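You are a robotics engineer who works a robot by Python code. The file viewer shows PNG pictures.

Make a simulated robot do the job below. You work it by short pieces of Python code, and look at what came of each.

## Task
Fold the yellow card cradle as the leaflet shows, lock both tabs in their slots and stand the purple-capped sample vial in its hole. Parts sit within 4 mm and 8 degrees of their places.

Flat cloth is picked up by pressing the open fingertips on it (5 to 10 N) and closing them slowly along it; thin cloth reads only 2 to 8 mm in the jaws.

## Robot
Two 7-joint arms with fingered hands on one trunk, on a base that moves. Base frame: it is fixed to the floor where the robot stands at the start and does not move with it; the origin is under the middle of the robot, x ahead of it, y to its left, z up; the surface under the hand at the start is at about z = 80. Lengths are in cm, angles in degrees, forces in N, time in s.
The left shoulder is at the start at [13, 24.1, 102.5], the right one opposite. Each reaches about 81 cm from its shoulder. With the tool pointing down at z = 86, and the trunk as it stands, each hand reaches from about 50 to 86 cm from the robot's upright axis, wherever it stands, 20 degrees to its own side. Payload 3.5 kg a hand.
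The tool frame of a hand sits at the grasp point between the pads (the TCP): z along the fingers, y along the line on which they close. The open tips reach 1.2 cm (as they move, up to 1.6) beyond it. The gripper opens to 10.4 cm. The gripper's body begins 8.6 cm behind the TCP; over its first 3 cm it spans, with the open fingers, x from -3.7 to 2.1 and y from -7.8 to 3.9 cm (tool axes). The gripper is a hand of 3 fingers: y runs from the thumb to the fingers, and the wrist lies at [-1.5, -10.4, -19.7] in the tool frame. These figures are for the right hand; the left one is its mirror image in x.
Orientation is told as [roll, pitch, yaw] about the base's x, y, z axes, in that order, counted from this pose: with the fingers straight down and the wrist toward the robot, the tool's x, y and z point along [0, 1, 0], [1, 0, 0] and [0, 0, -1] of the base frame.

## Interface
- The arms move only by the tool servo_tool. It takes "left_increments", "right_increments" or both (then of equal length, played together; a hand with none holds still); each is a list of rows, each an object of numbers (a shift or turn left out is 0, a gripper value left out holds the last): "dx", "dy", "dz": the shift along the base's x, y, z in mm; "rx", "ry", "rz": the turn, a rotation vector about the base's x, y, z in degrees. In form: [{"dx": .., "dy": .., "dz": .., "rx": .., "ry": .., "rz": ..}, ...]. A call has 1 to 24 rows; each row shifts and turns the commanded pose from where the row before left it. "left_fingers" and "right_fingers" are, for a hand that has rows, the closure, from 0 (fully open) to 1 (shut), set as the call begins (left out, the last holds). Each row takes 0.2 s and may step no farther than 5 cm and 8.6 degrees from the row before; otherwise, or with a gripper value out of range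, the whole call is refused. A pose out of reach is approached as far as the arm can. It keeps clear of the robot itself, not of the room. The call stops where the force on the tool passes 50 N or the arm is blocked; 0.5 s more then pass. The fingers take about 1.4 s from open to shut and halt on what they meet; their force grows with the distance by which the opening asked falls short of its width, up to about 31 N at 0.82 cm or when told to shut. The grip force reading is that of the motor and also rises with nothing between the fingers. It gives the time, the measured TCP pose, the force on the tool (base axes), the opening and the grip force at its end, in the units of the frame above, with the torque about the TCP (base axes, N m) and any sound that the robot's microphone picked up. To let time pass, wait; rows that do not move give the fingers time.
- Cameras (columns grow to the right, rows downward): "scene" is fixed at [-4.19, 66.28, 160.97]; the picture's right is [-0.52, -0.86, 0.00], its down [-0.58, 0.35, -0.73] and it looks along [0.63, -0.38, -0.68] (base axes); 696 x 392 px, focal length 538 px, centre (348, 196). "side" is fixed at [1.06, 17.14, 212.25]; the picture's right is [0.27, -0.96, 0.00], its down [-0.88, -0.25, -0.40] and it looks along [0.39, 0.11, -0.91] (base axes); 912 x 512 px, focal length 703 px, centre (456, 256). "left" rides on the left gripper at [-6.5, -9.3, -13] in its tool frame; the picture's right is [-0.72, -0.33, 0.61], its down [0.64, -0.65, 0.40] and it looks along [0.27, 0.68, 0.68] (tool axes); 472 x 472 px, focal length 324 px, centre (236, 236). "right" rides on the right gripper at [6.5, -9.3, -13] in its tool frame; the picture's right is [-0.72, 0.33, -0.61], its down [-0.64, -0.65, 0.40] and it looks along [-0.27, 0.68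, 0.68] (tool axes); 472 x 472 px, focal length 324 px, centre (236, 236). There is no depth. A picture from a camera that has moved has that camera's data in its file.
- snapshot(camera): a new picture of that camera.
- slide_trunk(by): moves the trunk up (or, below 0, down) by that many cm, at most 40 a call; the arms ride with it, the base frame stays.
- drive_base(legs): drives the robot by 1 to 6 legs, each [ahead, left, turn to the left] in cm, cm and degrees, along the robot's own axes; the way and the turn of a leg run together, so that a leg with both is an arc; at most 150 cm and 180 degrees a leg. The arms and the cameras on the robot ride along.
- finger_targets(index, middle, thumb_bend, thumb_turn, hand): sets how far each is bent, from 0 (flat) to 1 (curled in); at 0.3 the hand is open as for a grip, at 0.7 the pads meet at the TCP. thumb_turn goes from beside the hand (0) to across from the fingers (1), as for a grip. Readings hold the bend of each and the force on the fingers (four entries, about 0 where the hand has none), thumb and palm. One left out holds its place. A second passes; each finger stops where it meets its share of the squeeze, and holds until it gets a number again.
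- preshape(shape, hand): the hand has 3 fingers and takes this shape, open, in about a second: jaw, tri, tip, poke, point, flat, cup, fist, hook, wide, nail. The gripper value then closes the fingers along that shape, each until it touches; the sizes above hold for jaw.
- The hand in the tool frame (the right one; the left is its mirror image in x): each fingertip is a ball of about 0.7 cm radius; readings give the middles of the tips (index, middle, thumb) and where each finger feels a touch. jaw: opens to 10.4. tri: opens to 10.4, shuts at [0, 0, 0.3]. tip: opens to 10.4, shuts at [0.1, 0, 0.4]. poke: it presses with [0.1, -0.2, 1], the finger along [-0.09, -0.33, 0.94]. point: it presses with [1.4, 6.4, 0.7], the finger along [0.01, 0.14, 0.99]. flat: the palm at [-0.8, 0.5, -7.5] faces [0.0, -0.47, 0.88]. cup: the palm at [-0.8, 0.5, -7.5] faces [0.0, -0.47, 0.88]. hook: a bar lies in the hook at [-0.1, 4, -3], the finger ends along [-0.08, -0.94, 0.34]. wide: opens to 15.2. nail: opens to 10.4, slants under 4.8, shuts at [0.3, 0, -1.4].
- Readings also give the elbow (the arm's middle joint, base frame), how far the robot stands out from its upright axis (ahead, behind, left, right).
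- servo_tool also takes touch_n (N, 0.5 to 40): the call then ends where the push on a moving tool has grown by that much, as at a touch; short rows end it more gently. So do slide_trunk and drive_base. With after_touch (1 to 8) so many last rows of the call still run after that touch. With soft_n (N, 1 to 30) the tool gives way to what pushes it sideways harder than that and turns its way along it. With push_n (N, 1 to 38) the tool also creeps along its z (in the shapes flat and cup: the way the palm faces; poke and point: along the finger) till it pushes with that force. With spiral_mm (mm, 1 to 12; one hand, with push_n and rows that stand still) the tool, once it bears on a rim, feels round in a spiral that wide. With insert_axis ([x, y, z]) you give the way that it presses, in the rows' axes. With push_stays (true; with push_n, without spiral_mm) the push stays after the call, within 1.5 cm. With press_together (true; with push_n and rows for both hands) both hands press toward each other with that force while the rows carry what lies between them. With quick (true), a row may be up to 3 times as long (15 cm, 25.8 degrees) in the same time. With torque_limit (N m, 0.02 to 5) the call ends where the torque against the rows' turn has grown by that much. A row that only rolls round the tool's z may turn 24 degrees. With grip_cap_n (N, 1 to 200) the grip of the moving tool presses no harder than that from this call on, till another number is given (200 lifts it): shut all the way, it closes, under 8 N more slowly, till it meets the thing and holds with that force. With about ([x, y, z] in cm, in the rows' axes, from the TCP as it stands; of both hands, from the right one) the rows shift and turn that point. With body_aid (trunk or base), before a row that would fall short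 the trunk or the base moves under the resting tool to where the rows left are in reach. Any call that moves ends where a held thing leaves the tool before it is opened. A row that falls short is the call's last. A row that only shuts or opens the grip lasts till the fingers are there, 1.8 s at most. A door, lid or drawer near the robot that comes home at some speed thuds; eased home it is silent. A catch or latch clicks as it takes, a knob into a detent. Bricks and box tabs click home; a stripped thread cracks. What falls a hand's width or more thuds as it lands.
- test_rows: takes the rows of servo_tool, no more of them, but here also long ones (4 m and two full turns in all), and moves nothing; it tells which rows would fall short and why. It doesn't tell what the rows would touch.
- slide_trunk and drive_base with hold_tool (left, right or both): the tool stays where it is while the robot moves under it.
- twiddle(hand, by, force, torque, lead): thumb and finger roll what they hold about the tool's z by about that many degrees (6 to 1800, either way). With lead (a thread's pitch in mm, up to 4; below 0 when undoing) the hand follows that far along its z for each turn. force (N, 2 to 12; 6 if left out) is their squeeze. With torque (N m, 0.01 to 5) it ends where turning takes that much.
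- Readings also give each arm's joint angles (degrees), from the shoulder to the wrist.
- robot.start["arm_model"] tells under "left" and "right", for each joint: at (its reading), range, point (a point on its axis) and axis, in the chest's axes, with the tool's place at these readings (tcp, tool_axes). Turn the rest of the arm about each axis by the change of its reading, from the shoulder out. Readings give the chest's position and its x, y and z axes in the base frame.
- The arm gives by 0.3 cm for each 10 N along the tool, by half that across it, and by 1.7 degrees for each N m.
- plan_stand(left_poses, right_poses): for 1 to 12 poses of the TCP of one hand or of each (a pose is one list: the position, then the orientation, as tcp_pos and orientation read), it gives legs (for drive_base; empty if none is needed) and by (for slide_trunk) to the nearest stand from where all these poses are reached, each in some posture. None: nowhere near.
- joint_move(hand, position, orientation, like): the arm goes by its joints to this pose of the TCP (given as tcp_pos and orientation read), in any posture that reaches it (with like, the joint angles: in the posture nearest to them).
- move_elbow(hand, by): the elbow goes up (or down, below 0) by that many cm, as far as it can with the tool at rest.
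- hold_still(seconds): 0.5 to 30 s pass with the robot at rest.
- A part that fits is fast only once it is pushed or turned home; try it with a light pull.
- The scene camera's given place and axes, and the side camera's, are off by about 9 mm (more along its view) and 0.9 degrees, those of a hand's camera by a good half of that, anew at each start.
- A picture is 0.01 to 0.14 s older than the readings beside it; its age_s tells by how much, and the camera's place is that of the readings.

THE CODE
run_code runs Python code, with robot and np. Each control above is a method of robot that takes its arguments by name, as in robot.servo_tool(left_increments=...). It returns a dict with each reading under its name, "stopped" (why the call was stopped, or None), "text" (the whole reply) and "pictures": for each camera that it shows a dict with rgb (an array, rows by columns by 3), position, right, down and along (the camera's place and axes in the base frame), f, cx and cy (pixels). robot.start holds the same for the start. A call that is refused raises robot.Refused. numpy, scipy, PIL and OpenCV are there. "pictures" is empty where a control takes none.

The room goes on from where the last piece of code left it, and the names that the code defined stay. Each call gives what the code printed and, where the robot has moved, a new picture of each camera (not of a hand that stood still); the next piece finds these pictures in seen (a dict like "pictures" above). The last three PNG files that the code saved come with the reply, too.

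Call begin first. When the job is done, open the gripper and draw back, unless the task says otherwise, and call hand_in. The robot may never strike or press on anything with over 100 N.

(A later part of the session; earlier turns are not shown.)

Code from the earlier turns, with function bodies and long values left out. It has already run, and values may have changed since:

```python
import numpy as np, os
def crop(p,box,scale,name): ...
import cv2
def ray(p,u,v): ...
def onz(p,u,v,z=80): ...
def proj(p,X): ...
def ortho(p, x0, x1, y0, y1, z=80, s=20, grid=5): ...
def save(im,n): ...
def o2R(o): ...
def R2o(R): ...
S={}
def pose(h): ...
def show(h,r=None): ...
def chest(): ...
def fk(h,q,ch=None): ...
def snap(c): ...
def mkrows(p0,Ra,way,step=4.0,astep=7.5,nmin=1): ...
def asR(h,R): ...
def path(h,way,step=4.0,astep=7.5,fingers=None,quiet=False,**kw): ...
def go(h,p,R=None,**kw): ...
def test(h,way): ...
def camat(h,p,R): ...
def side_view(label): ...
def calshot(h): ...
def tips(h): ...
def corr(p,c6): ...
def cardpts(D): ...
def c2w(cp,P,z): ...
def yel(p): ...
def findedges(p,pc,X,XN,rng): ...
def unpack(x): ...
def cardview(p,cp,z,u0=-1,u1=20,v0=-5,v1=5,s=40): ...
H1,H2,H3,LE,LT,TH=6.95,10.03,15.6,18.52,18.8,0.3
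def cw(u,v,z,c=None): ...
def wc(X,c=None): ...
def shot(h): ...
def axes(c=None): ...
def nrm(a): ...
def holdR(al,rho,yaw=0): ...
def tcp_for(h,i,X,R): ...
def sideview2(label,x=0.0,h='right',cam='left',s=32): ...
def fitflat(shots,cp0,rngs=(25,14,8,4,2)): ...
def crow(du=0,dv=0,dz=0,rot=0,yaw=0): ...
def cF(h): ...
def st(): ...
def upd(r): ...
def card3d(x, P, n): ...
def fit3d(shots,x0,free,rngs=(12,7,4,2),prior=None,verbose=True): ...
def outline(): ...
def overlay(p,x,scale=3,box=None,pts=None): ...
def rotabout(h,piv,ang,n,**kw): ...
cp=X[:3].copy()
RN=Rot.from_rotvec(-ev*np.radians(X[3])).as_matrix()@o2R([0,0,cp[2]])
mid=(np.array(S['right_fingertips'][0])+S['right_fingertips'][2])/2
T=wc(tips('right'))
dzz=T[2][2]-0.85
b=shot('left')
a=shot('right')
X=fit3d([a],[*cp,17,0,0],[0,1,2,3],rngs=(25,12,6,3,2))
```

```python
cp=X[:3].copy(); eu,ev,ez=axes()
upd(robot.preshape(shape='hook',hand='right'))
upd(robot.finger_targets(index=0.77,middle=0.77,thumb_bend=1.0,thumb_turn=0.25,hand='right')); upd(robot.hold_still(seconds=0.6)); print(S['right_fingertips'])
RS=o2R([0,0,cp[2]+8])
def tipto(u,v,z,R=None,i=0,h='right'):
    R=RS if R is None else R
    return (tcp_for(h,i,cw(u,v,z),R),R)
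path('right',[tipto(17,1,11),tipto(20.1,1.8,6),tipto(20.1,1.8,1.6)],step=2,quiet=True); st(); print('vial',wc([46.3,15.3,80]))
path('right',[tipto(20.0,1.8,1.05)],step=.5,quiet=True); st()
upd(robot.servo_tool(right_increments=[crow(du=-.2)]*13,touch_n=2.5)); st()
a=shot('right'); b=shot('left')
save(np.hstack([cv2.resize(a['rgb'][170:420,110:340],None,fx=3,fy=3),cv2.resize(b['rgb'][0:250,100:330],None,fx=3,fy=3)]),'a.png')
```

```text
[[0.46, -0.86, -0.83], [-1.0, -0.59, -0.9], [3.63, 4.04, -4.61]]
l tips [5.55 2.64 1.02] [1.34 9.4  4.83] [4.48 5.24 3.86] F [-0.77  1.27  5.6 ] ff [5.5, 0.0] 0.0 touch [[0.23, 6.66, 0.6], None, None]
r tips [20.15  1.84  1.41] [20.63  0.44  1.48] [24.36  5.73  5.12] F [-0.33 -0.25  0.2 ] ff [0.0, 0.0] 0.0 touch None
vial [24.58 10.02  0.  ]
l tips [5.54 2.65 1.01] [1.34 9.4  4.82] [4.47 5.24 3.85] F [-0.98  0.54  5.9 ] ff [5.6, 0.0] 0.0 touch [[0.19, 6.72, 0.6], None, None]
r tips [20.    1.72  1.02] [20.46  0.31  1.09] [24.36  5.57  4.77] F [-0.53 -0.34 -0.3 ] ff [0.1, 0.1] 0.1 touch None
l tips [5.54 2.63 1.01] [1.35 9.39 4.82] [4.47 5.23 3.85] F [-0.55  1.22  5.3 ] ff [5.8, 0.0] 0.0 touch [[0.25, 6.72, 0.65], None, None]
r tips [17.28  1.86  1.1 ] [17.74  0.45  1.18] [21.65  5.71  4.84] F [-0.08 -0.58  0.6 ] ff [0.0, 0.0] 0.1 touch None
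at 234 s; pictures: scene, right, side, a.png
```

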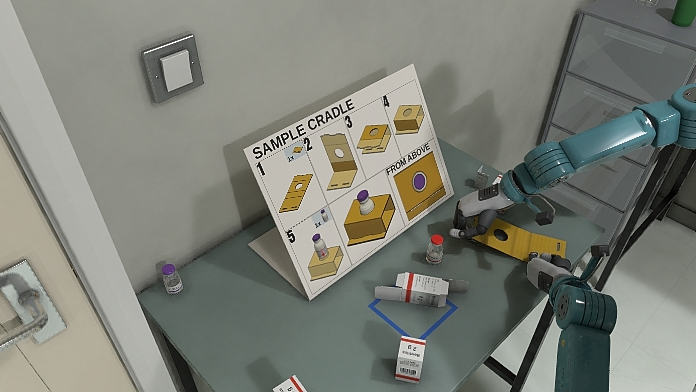

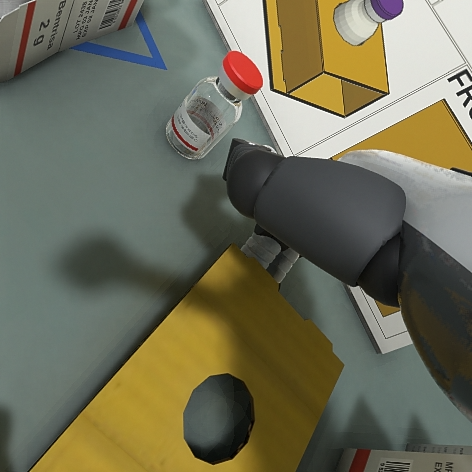

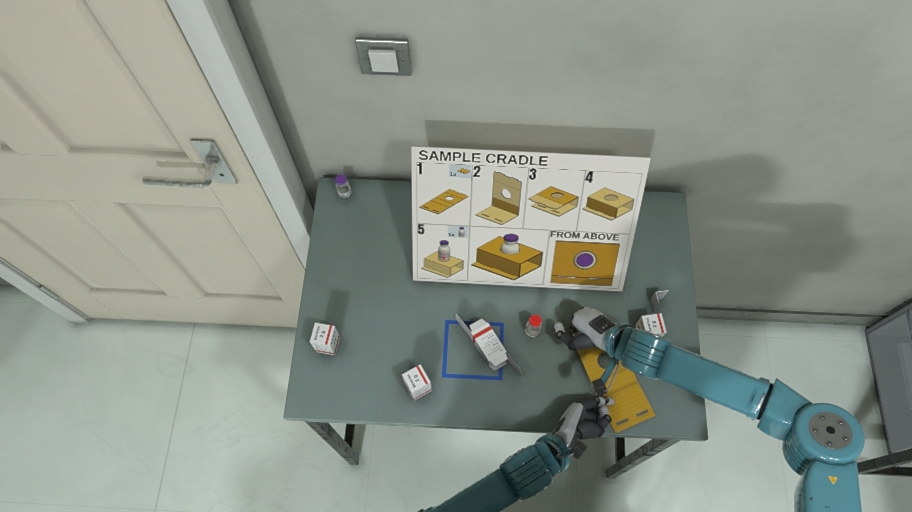

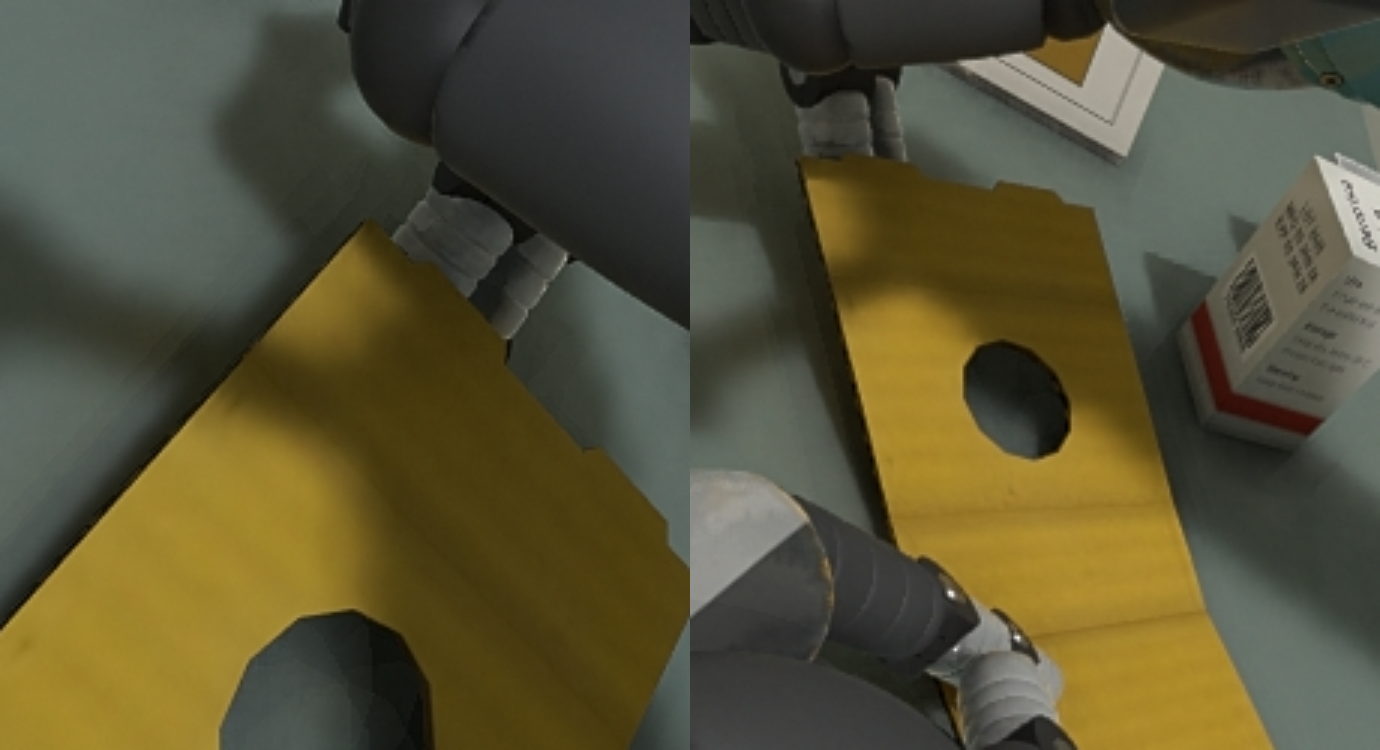

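```python
def polar(r,ph,c=(H1,.14)): return c[0]+r*np.cos(np.radians(ph)),c[1]+r*np.sin(np.radians(ph))
def arc(r0,r1,p0,p1,n,v=1.8,R=None,c=(H1,.14),**kw):
    way=[]
    for t in np.linspace(0,1,n+1)[1:]:
        u,z=polar(r0+(r1-r0)*t,p0+(p1-p0)*t,c); way.append(tipto(u,v,z,R))
    return path('right',way,step=2,quiet=True,**kw)
arc(10.35,9.4,5.5,50,16); upd(robot.hold_still(seconds=1.5)); st()
a=shot('right'); b=shot('left')
X=fit3d([a],[*cp,50,8,0],[3,4,5],rngs=(25,12,6,3,2)); XL=fit3d([b],X,[0,1,2,3,4,5],rngs=(12,6,3,2))
save(overlay(a,X),'a.png'); save(overlay(b,XL),'b.png')
```

```text
l tips [5.54 2.63 1.  ] [1.35 9.39 4.81] [4.47 5.23 3.84] F [-0.63 -0.14  5.7 ] ff [5.8, 0.1] 0.0 touch [[0.23, 6.64, 0.61], None, None]
r tips [13.27  1.71  7.12] [13.5   0.31  7.41] [17.44  5.57 11.13] F [ 0.09 -0.2  -0.3 ] ff [0.7, 0.1] 0.1 touch [[0.5, -1.24, -0.86], None, None]
fit3d [33.51 -7.96 39.04 42.52 14.47  1.89] 0.3 53
fit3d [33.42 -8.15 39.31 45.48  9.84  5.34] 0.64 78
at 239 s; pictures: scene, right, side, a.png, b.png
```

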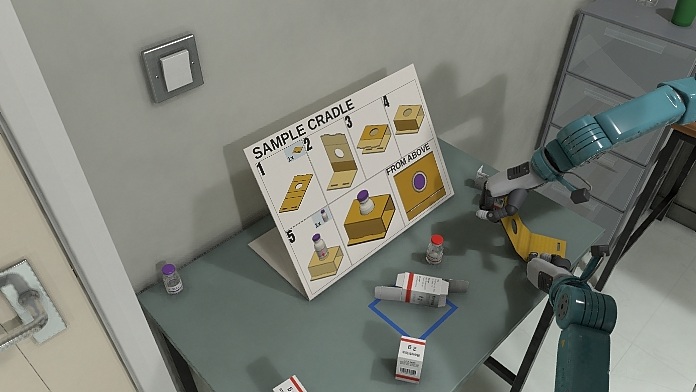

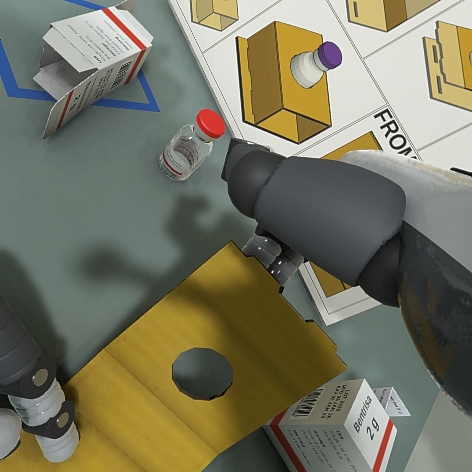

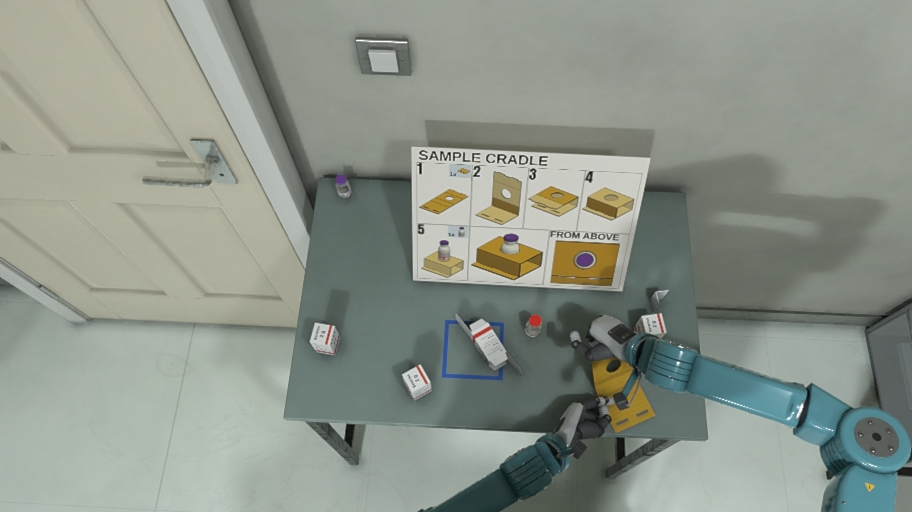

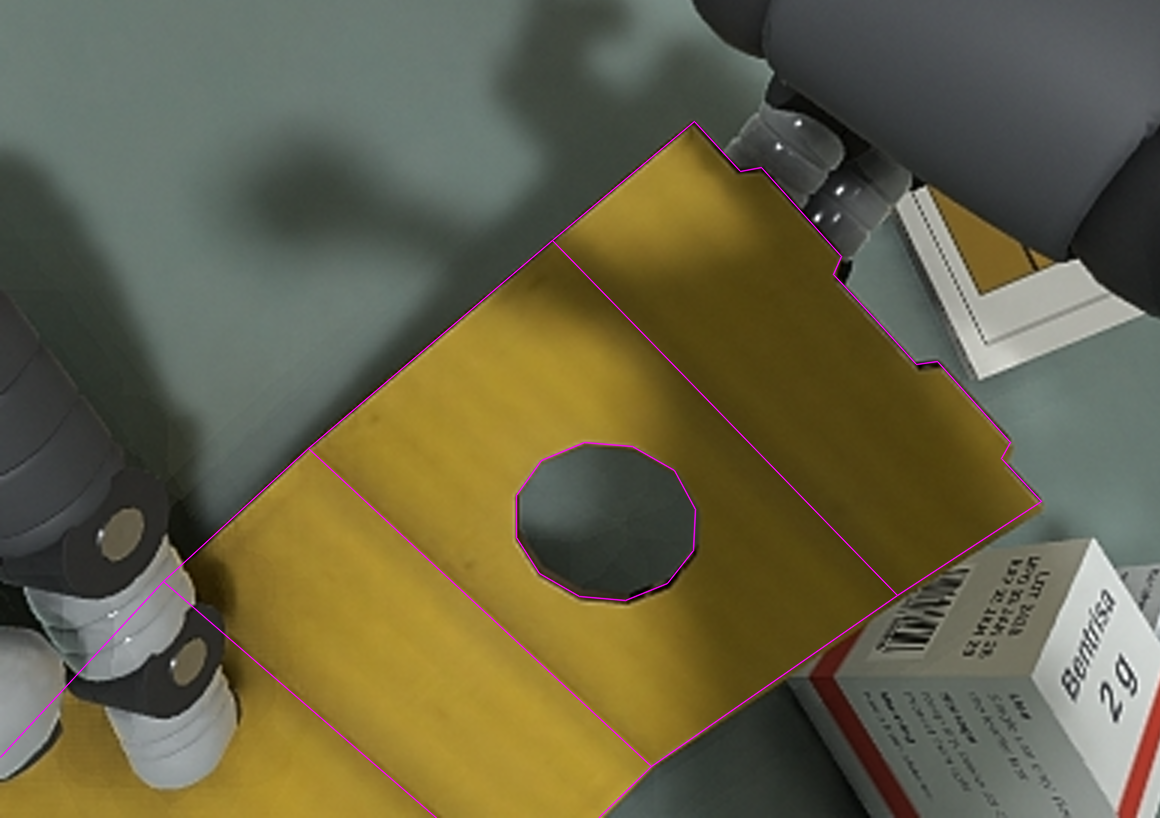

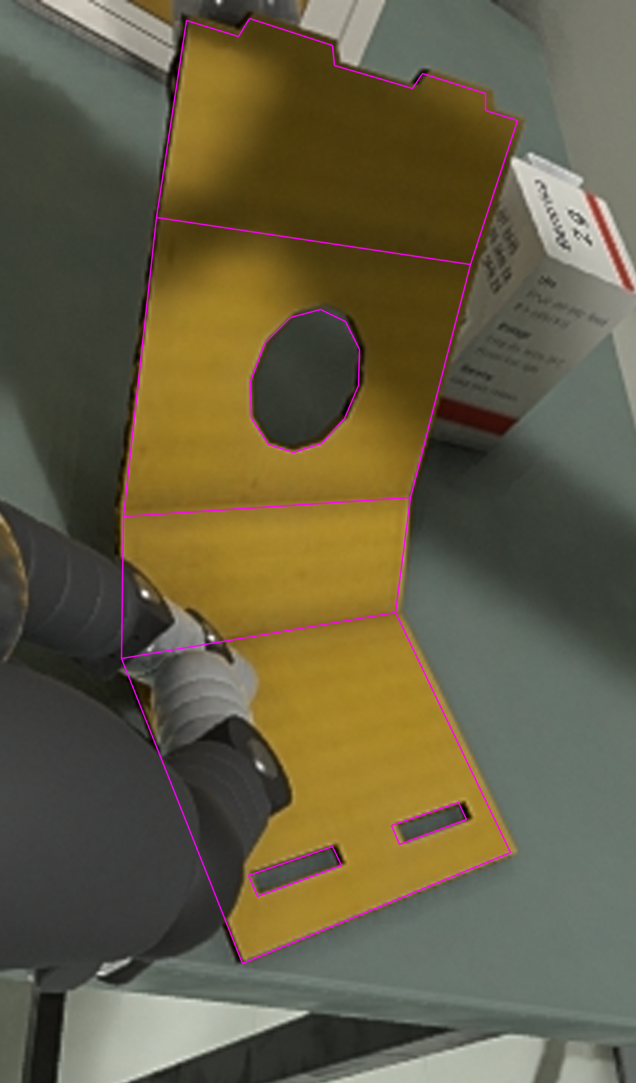

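```python
arc(9.4,8.0,48,96,16); upd(robot.hold_still(seconds=1.5)); st()
a=shot('right'); b=shot('left')
X=fit3d([a],[*cp,90,18,0],[3,4,5],rngs=(25,12,6,3,2)); XL=fit3d([b],[33.42,-8.15,39.31,90,18,0],[0,1,2,3,4,5],rngs=(20,12,6,3,2))
save(overlay(a,X),'a.png'); save(overlay(b,XL),'b.png')
```

```text
l tips [5.52 2.62 1.01] [1.32 9.38 4.81] [4.45 5.21 3.85] F [-0.58  0.08  5.9 ] ff [6.0, 0.0] 0.0 touch [[0.27, 6.69, 0.59], None, None]
r tips [6.76 1.98 8.03] [6.5  0.51 8.39] [10.27  5.68 12.11] F [0.88 0.45 0.5 ] ff [0.1, 0.6] 0.0 touch [None, [-0.69, -1.08, -0.36], None]
fit3d [33.51 -7.96 39.04 91.02 14.53  2.18] 0.55 46
fit3d [33.4  -8.19 38.5  91.04 13.69  1.2 ] 0.26 88
at 244 s; pictures: scene, right, side, a.png, b.png
```

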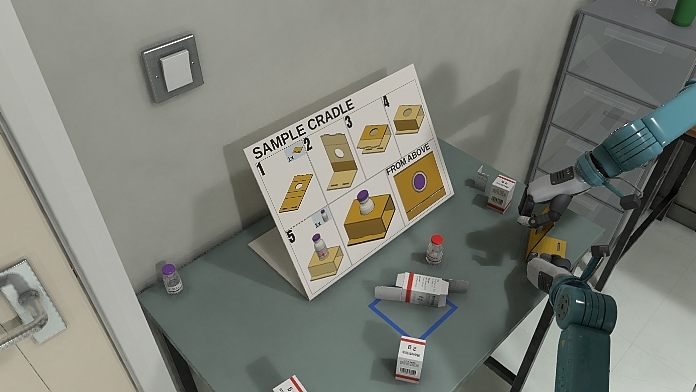

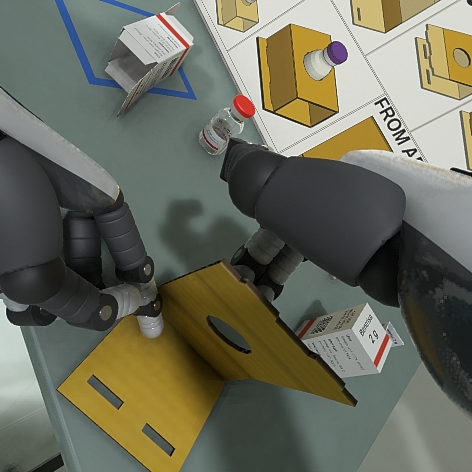

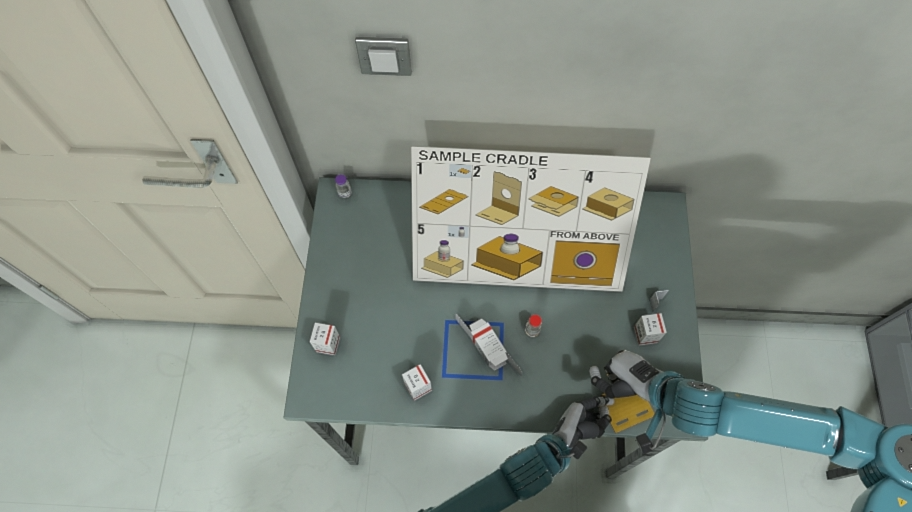

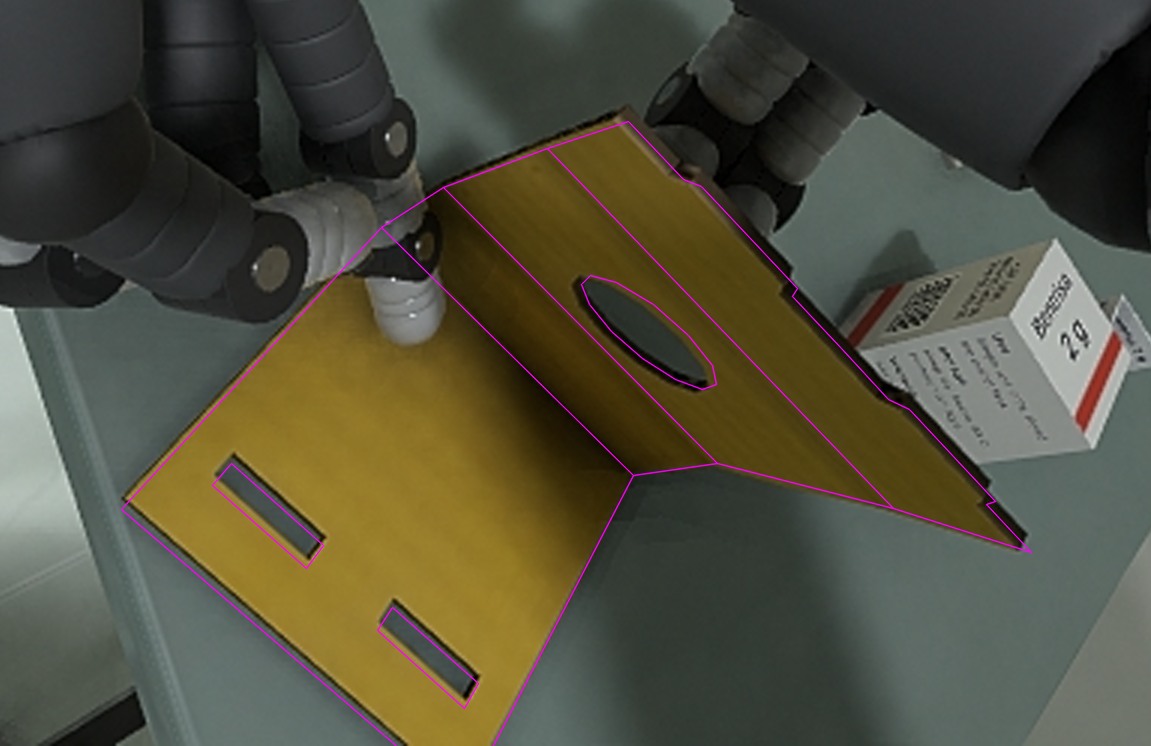

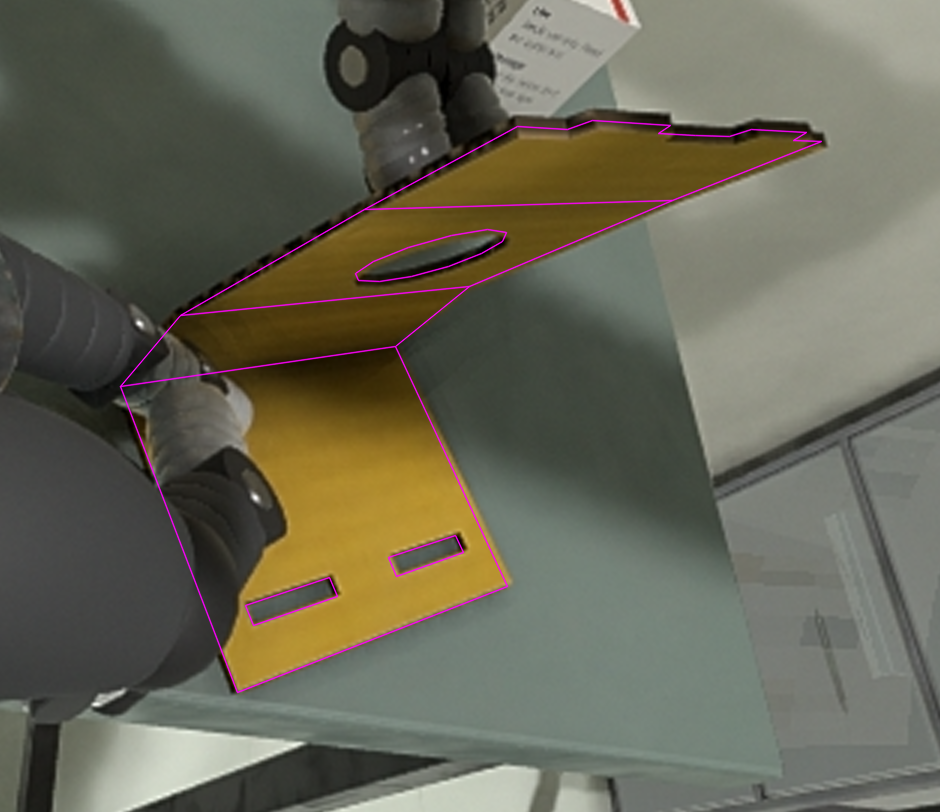

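```python
arc(8.0,8.6,92,48,10); upd(robot.hold_still(seconds=1.5)); st()
a=shot('right'); b=shot('left')
X=fit3d([a],[*cp,66,3,0],[0,1,2,3,4,5],rngs=(25,12,6,3,2)); XL=fit3d([b],[33.4,-8.19,38.5,66,3,0],[0,1,2,3,4,5],rngs=(20,12,6,3,2))
save(overlay(a,X),'a.png'); save(overlay(b,XL),'b.png')
```

```text
l tips [5.53 2.62 1.  ] [1.34 9.38 4.8 ] [4.47 5.22 3.84] F [-0.54  1.08  5.5 ] ff [5.6, 0.0] 0.0 touch [[0.26, 6.69, 0.55], None, None]
r tips [11.92  1.71  6.71] [12.23  0.24  7.07] [16.17  5.5  10.6 ] F [ 0.01 -0.14  0.1 ] ff [0.1, 0.0] 0.0 touch None
fit3d [33.56 -7.92 39.49 65.04  3.11  4.32] 0.31 60
fit3d [33.39 -8.18 38.1  61.02  6.14  0.7 ] 0.27 77
at 248 s; pictures: scene, right, side, a.png, b.png
```

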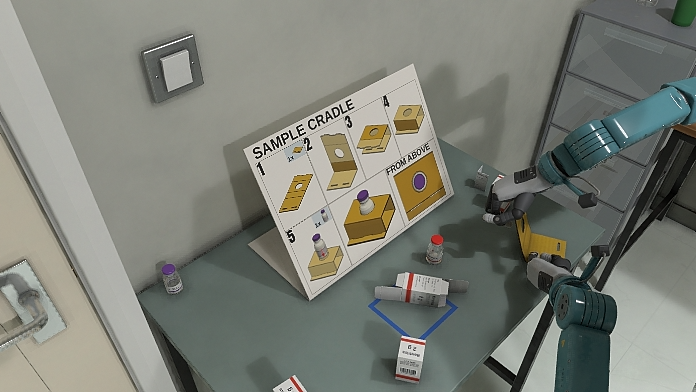

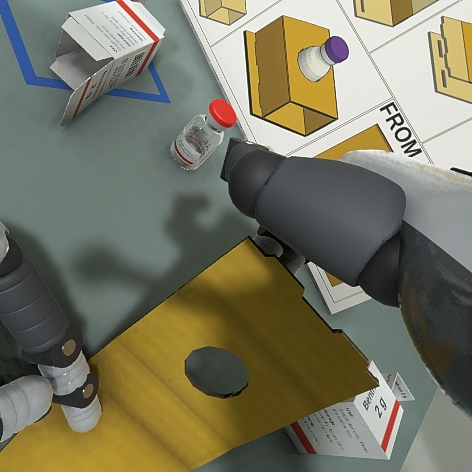

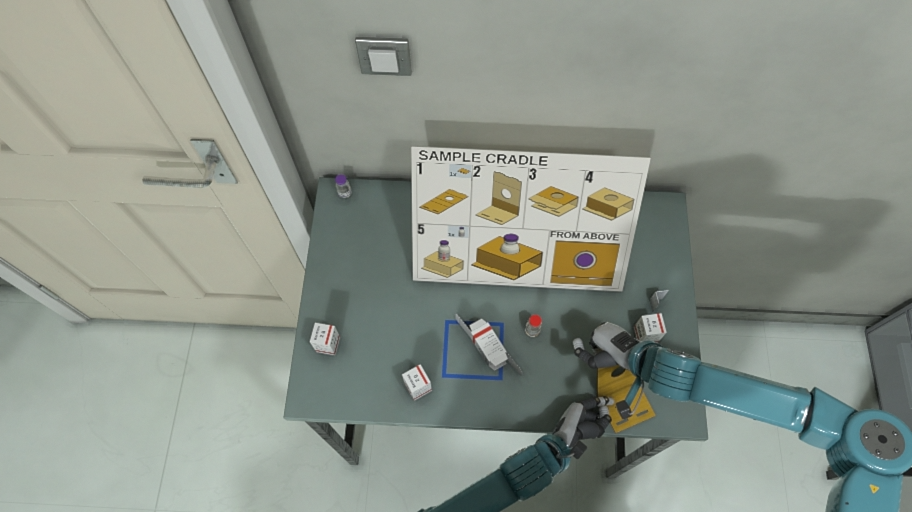

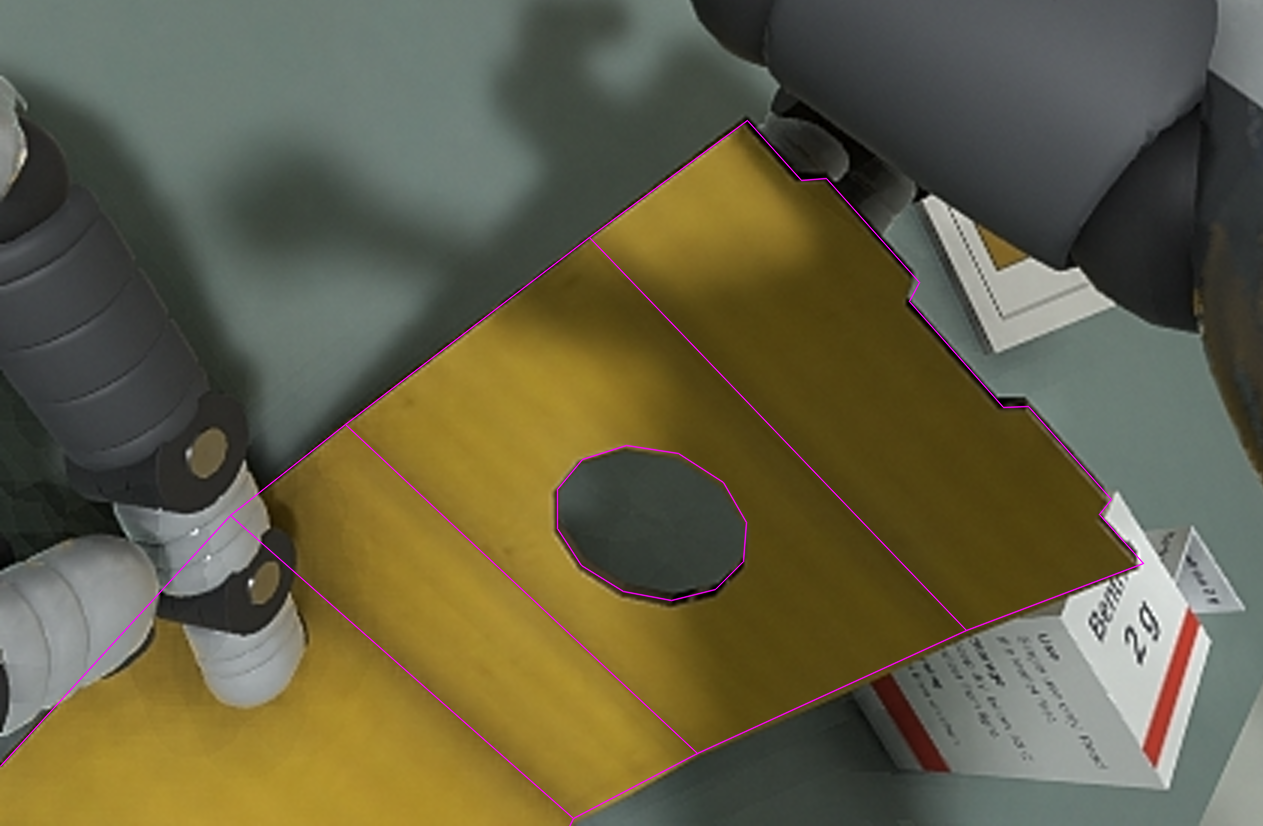

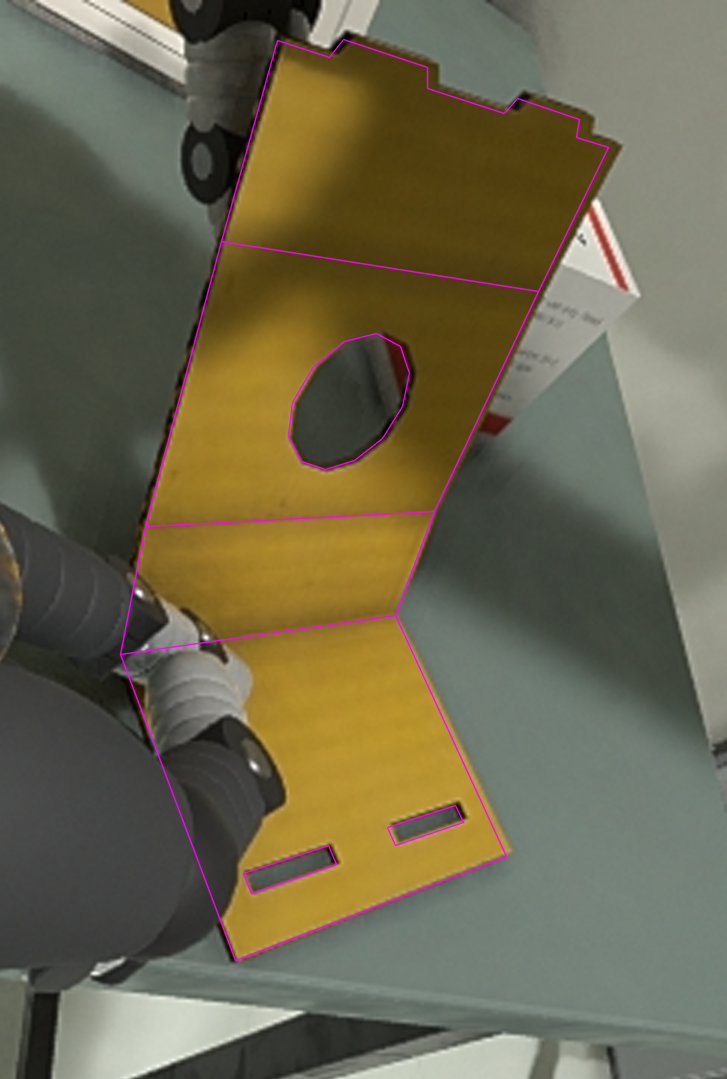

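```python
arc(8.6,8.6,50,57,3)
upd(robot.servo_tool(left_increments=[crow(dz=.25)]*3+[crow(du=-.4)]*4+[{}])); st()
upd(robot.servo_tool(left_increments=[dict(dz=-0.7)]*14,touch_n=2.5))
upd(robot.servo_tool(left_increments=[{}]*8,push_n=6,push_stays=True,insert_axis=[0,0,-1])); st()
arc(8.6,8.0,57,95,10); st()
a=shot('right'); b=shot('left')
X=fit3d([a],[*cp,90,14,0],[0,1,2,3,4,5],rngs=(20,12,6,3,2)); XL=fit3d([b],[33.4,-8.19,38.5,90,14,0],[0,1,2,3,4,5],rngs=(20,12,6,3,2))
save(overlay(a,X),'a.png'); save(overlay(b,XL),'b.png')
```

```text
l tips [4.09 2.67 1.19] [-0.23  9.28  5.35] [2.89 5.12 4.33] F [ 0.29 -0.75  0.6 ] ff [0.0, 0.1] 0.1 touch None
r tips [11.64  1.82  7.33] [11.96  0.35  7.68] [15.86  5.62 11.26] F [ 0.28 -0.61  0.1 ] ff [0.0, 0.0] 0.0 touch None
l tips [4.12 2.56 1.12] [-0.18  9.32  4.98] [2.95 5.16 4.01] F [-0.57  1.36  5.9 ] ff [5.4, 0.0] 0.0 touch [[0.26, 6.68, 0.53], None, None]
r tips [11.63  1.85  7.34] [11.95  0.38  7.69] [15.84  5.64 11.27] F [-0.22  0.05  0.6 ] ff [0.0, 0.0] 0.1 touch None
l tips [4.14 2.58 1.09] [-0.16  9.35  4.95] [2.97 5.19 3.98] F [-0.49  1.3   5.6 ] ff [5.5, 0.1] 0.0 touch [[0.2, 6.7, 0.49], None, None]
r tips [6.31 1.87 7.91] [6.55 0.37 8.33] [10.33  5.63 11.89] F [0.49 0.76 0.1 ] ff [0.6, 0.1] 0.0 touch [[0.59, -1.31, -0.41], None, None]
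fit3d [33.54 -7.79 39.07 95.5   8.67  2.43] 0.15 98
fit3d [33.19 -8.18 38.91 94.3   9.1   2.49] 0.13 82
at 257 s; pictures: scene, right, left, side, a.png, b.png
```

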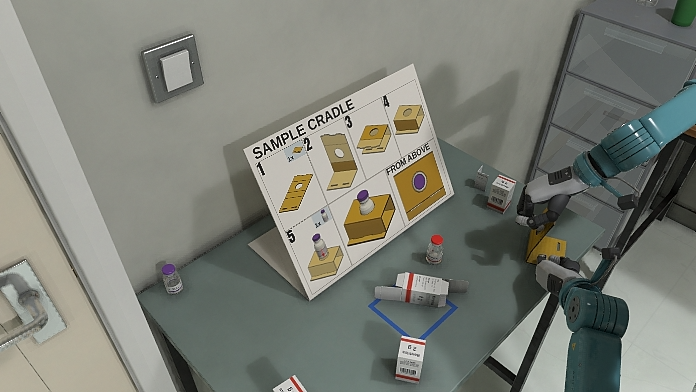

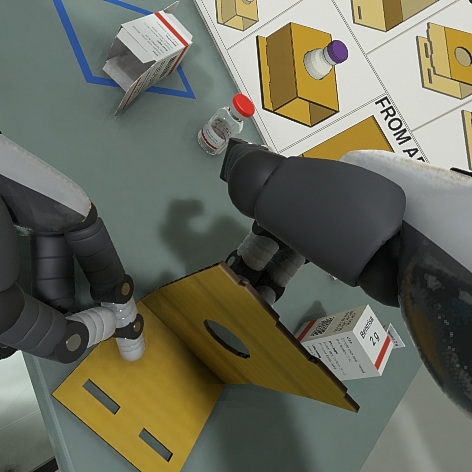

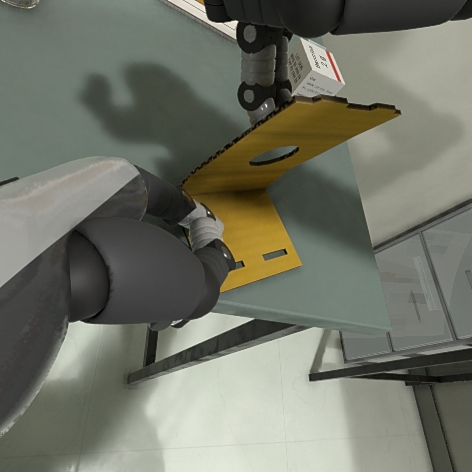

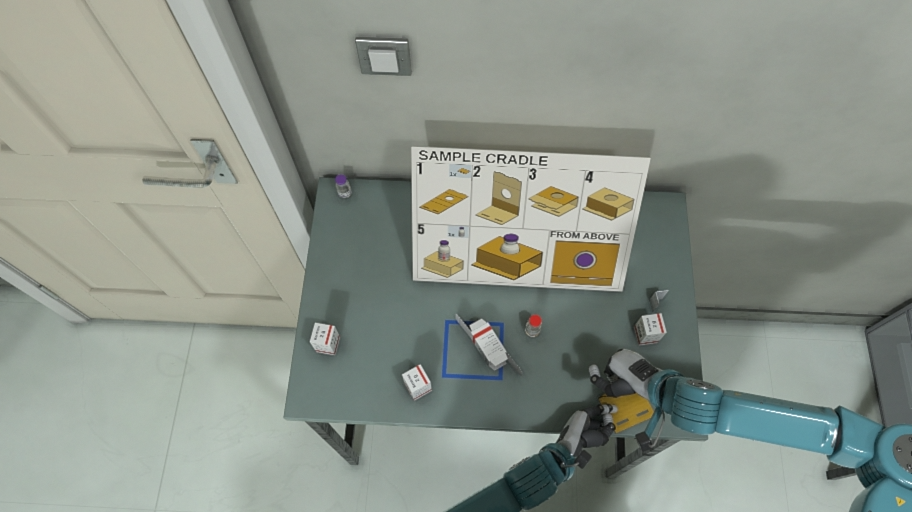

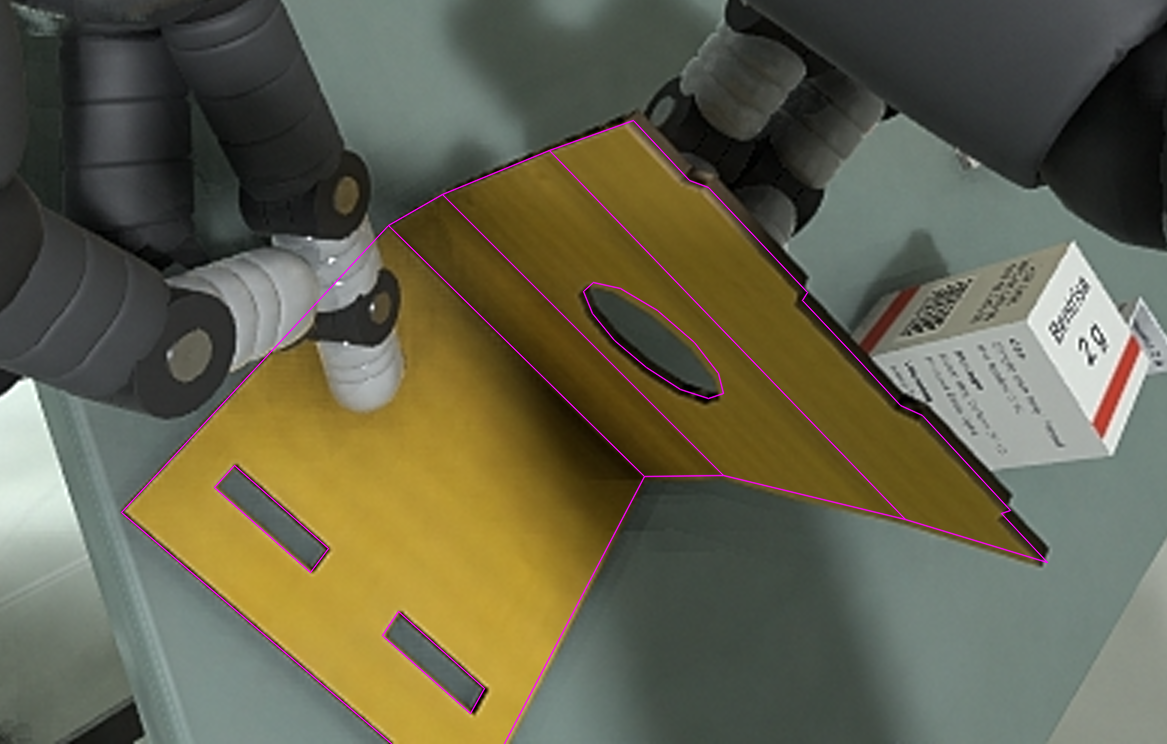

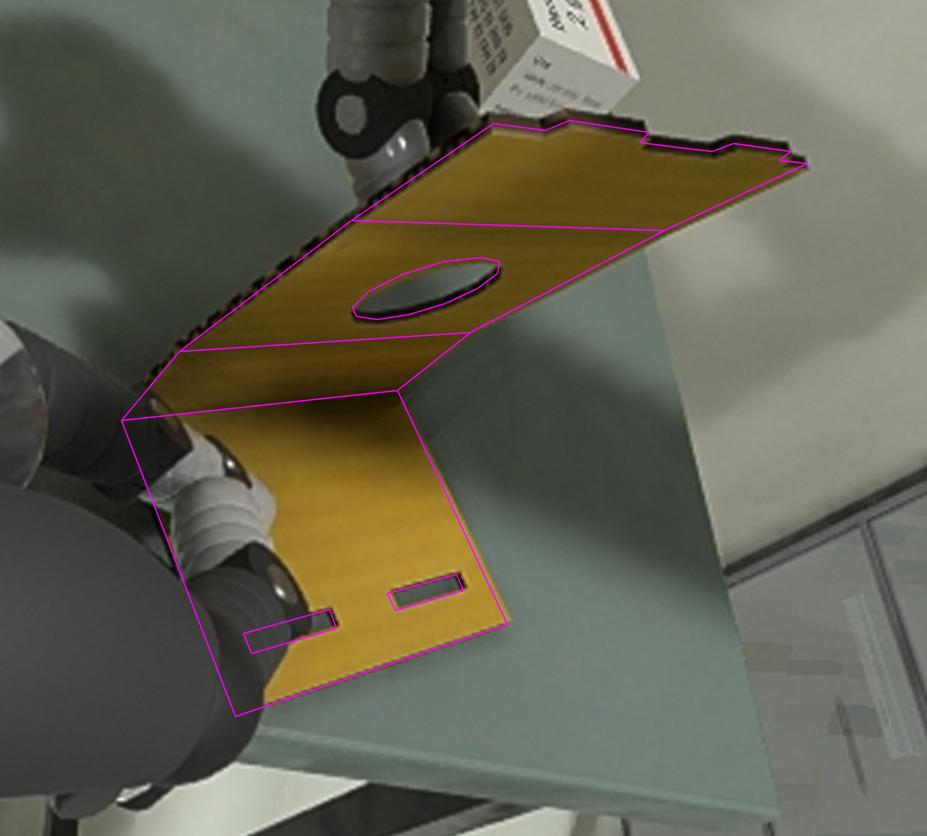

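```python
def meas(xr,xl=None,free=(0,1,2,3,4,5),rngs=(20,12,6,3,2),pts=None):
    global a,b,X,XL
    a=shot('right'); b=shot('left')
    X=fit3d([a],[*cp,*xr],free,rngs=rngs); XL=fit3d([b],[*cpl,*(xl if xl is not None else xr)],free,rngs=rngs)
    save(overlay(a,X,pts=pts),'a.png'); save(overlay(b,XL,pts=pts),'b.png')
cp=X[:3].copy(); cpl=XL[:3].copy(); eu,ev,ez=axes()
arc(8.0,8.0,95,118,10); upd(robot.hold_still(seconds=1.0)); st()
meas([118,12,2])
arc(8.0,8.2,116,78,10); upd(robot.hold_still(seconds=1.5)); st()
meas([90,4,2])
```

```text
l tips [4.01 2.46 1.08] [-0.29  9.23  4.94] [2.84 5.07 3.97] F [0.55 0.84 5.5 ] ff [5.3, 0.0] 0.1 touch [[0.22, 6.69, 0.49], None, None]
r tips [2.68 1.65 7.43] [3.46 0.37 7.46] [ 7.35  5.5  11.12] F [ 0.01 -0.14  0.3 ] ff [0.5, 0.0] 0.0 touch [[0.93, -1.51, -0.13], None, None]
fit3d [ 33.41  -7.9   39.21 127.41  -4.1    3.45] 0.14 73
fit3d [ 33.23  -8.23  38.87 112.64  13.45   0.11] 0.27 64
l tips [4.01 2.46 1.08] [-0.29  9.23  4.94] [2.84 5.07 3.97] F [-0.5   0.02  5.8 ] ff [5.3, 0.1] 0.1 touch [[0.19, 6.71, 0.58], None, None]
r tips [9.13 1.81 8.  ] [9.56 0.43 8.2 ] [13.38  5.59 11.86] F [ 0.14 -0.63 -0.4 ] ff [0.1, 0.1] 0.0 touch None
fit3d [33.5  -8.03 39.55 84.71  2.26  3.88] 0.25 69
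fit3d [33.19 -8.2  38.66 80.33  6.61  0.74] 0.27 86
at 265 s; pictures: scene, right, side, a.png, b.png
```

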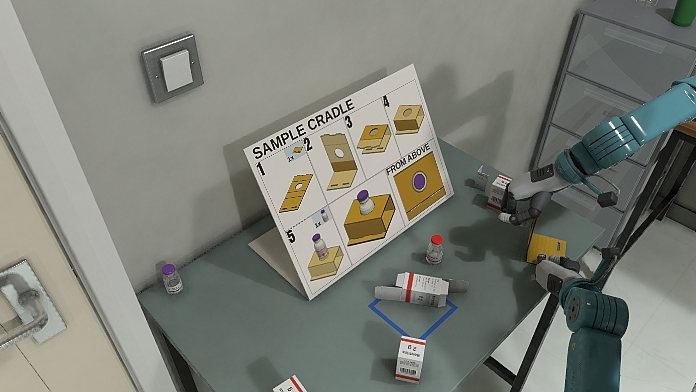

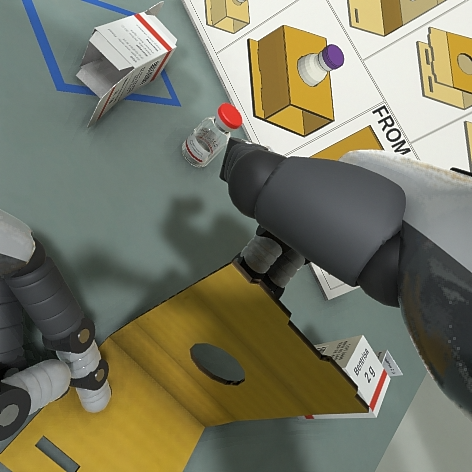

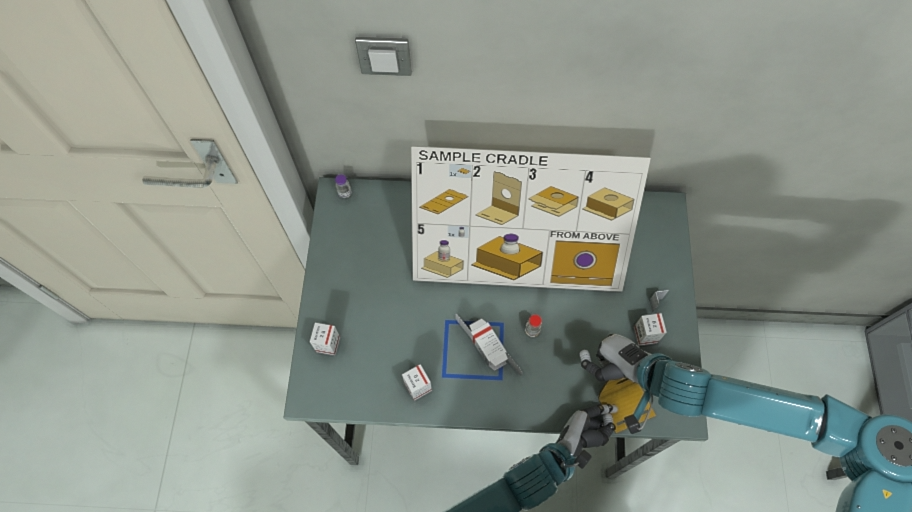

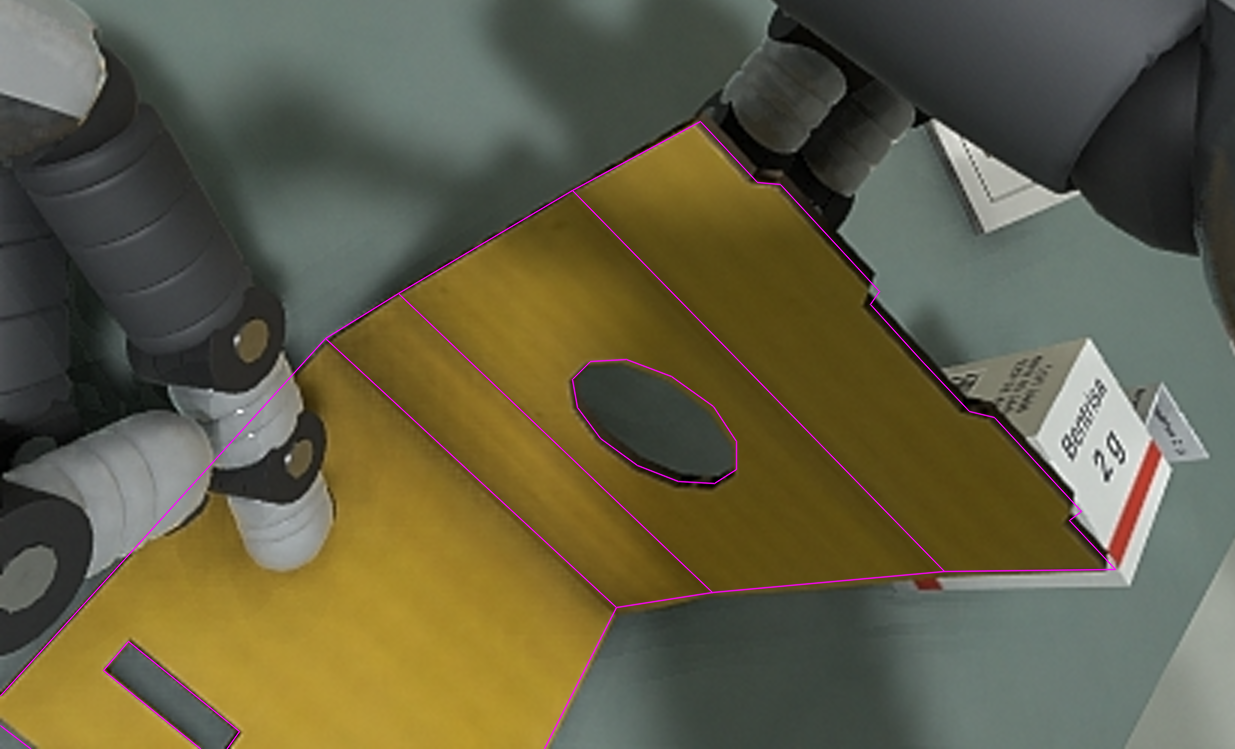

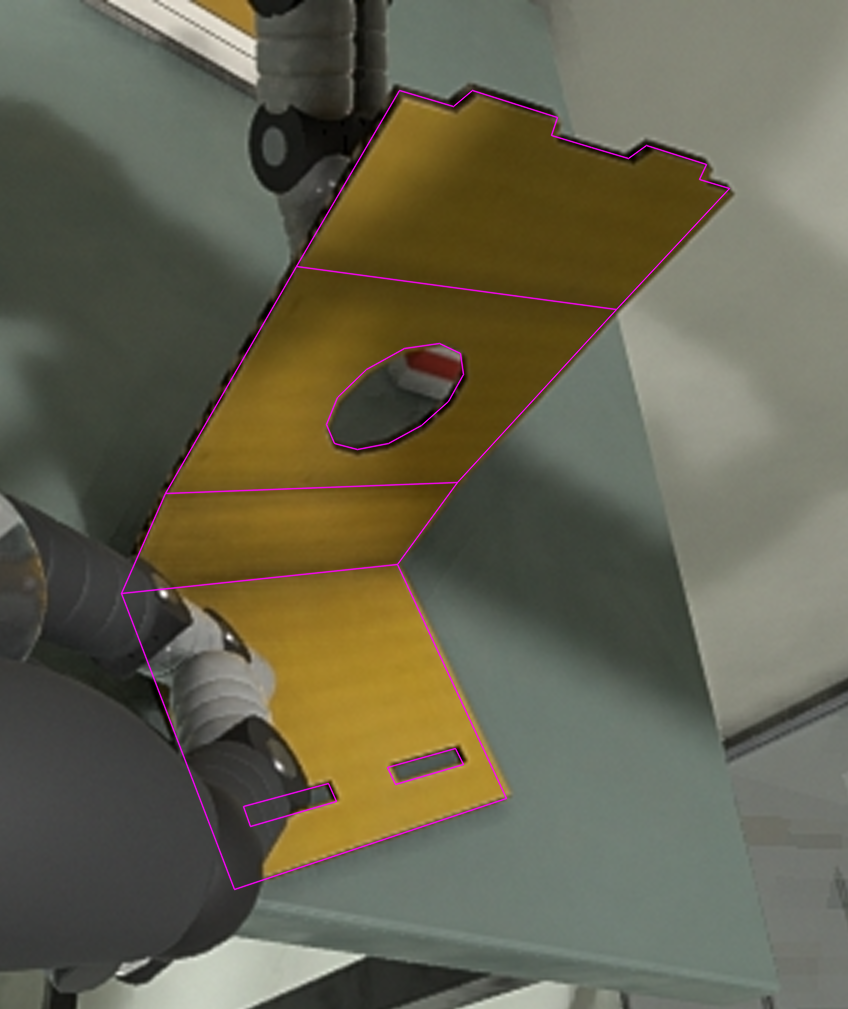

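```python
arc(8.1,7.9,76,112,9)
arc(7.9,7.9,112,129,8,touch_n=2.5); upd(robot.hold_still(seconds=1.0)); st()
meas([124,12,2],free=(3,4,5))
arc(7.9,8.2,126,80,10); upd(robot.hold_still(seconds=1.5)); st()
meas([90,4,2])
```

```text
l tips [3.92 2.36 1.01] [-0.38  9.14  4.86] [2.75 4.97 3.9 ] F [-0.57  1.36  4.9 ] ff [8.3, 0.1] 0.1 touch [[0.19, 6.72, 0.48], None, None]
r tips [2.89 1.78 6.  ] [2.53 0.26 6.61] [ 6.45  5.39 10.25] F [ 2.43 -0.81  0.  ] ff [1.4, 0.0] 0.0 touch [[0.94, -0.3, 0.32], None, None]
fit3d [ 33.54  -7.79  39.07 126.66  14.37   0.84] 0.11 38
fit3d [ 33.19  -8.18  38.91 120.64  20.78   2.83] 0.7 44
l tips [3.93 2.36 1.01] [-0.37  9.13  4.86] [2.76 4.97 3.9 ] F [0.34 0.11 5.6 ] ff [5.7, 0.1] 0.1 touch [[0.25, 6.73, 0.47], None, None]
r tips [7.57 1.63 8.46] [7.99 0.13 8.63] [11.91  5.26 12.27] F [-0.26  0.47 -0.2 ] ff [0.0, 0.0] 0.1 touch None
fit3d [33.4  -8.01 39.03 94.85  4.17  2.7 ] 0.29 85
fit3d [33.39 -8.31 38.44 92.16  6.62  1.43] 0.26 87
at 275 s; pictures: scene, right, side, a.png, b.png
```

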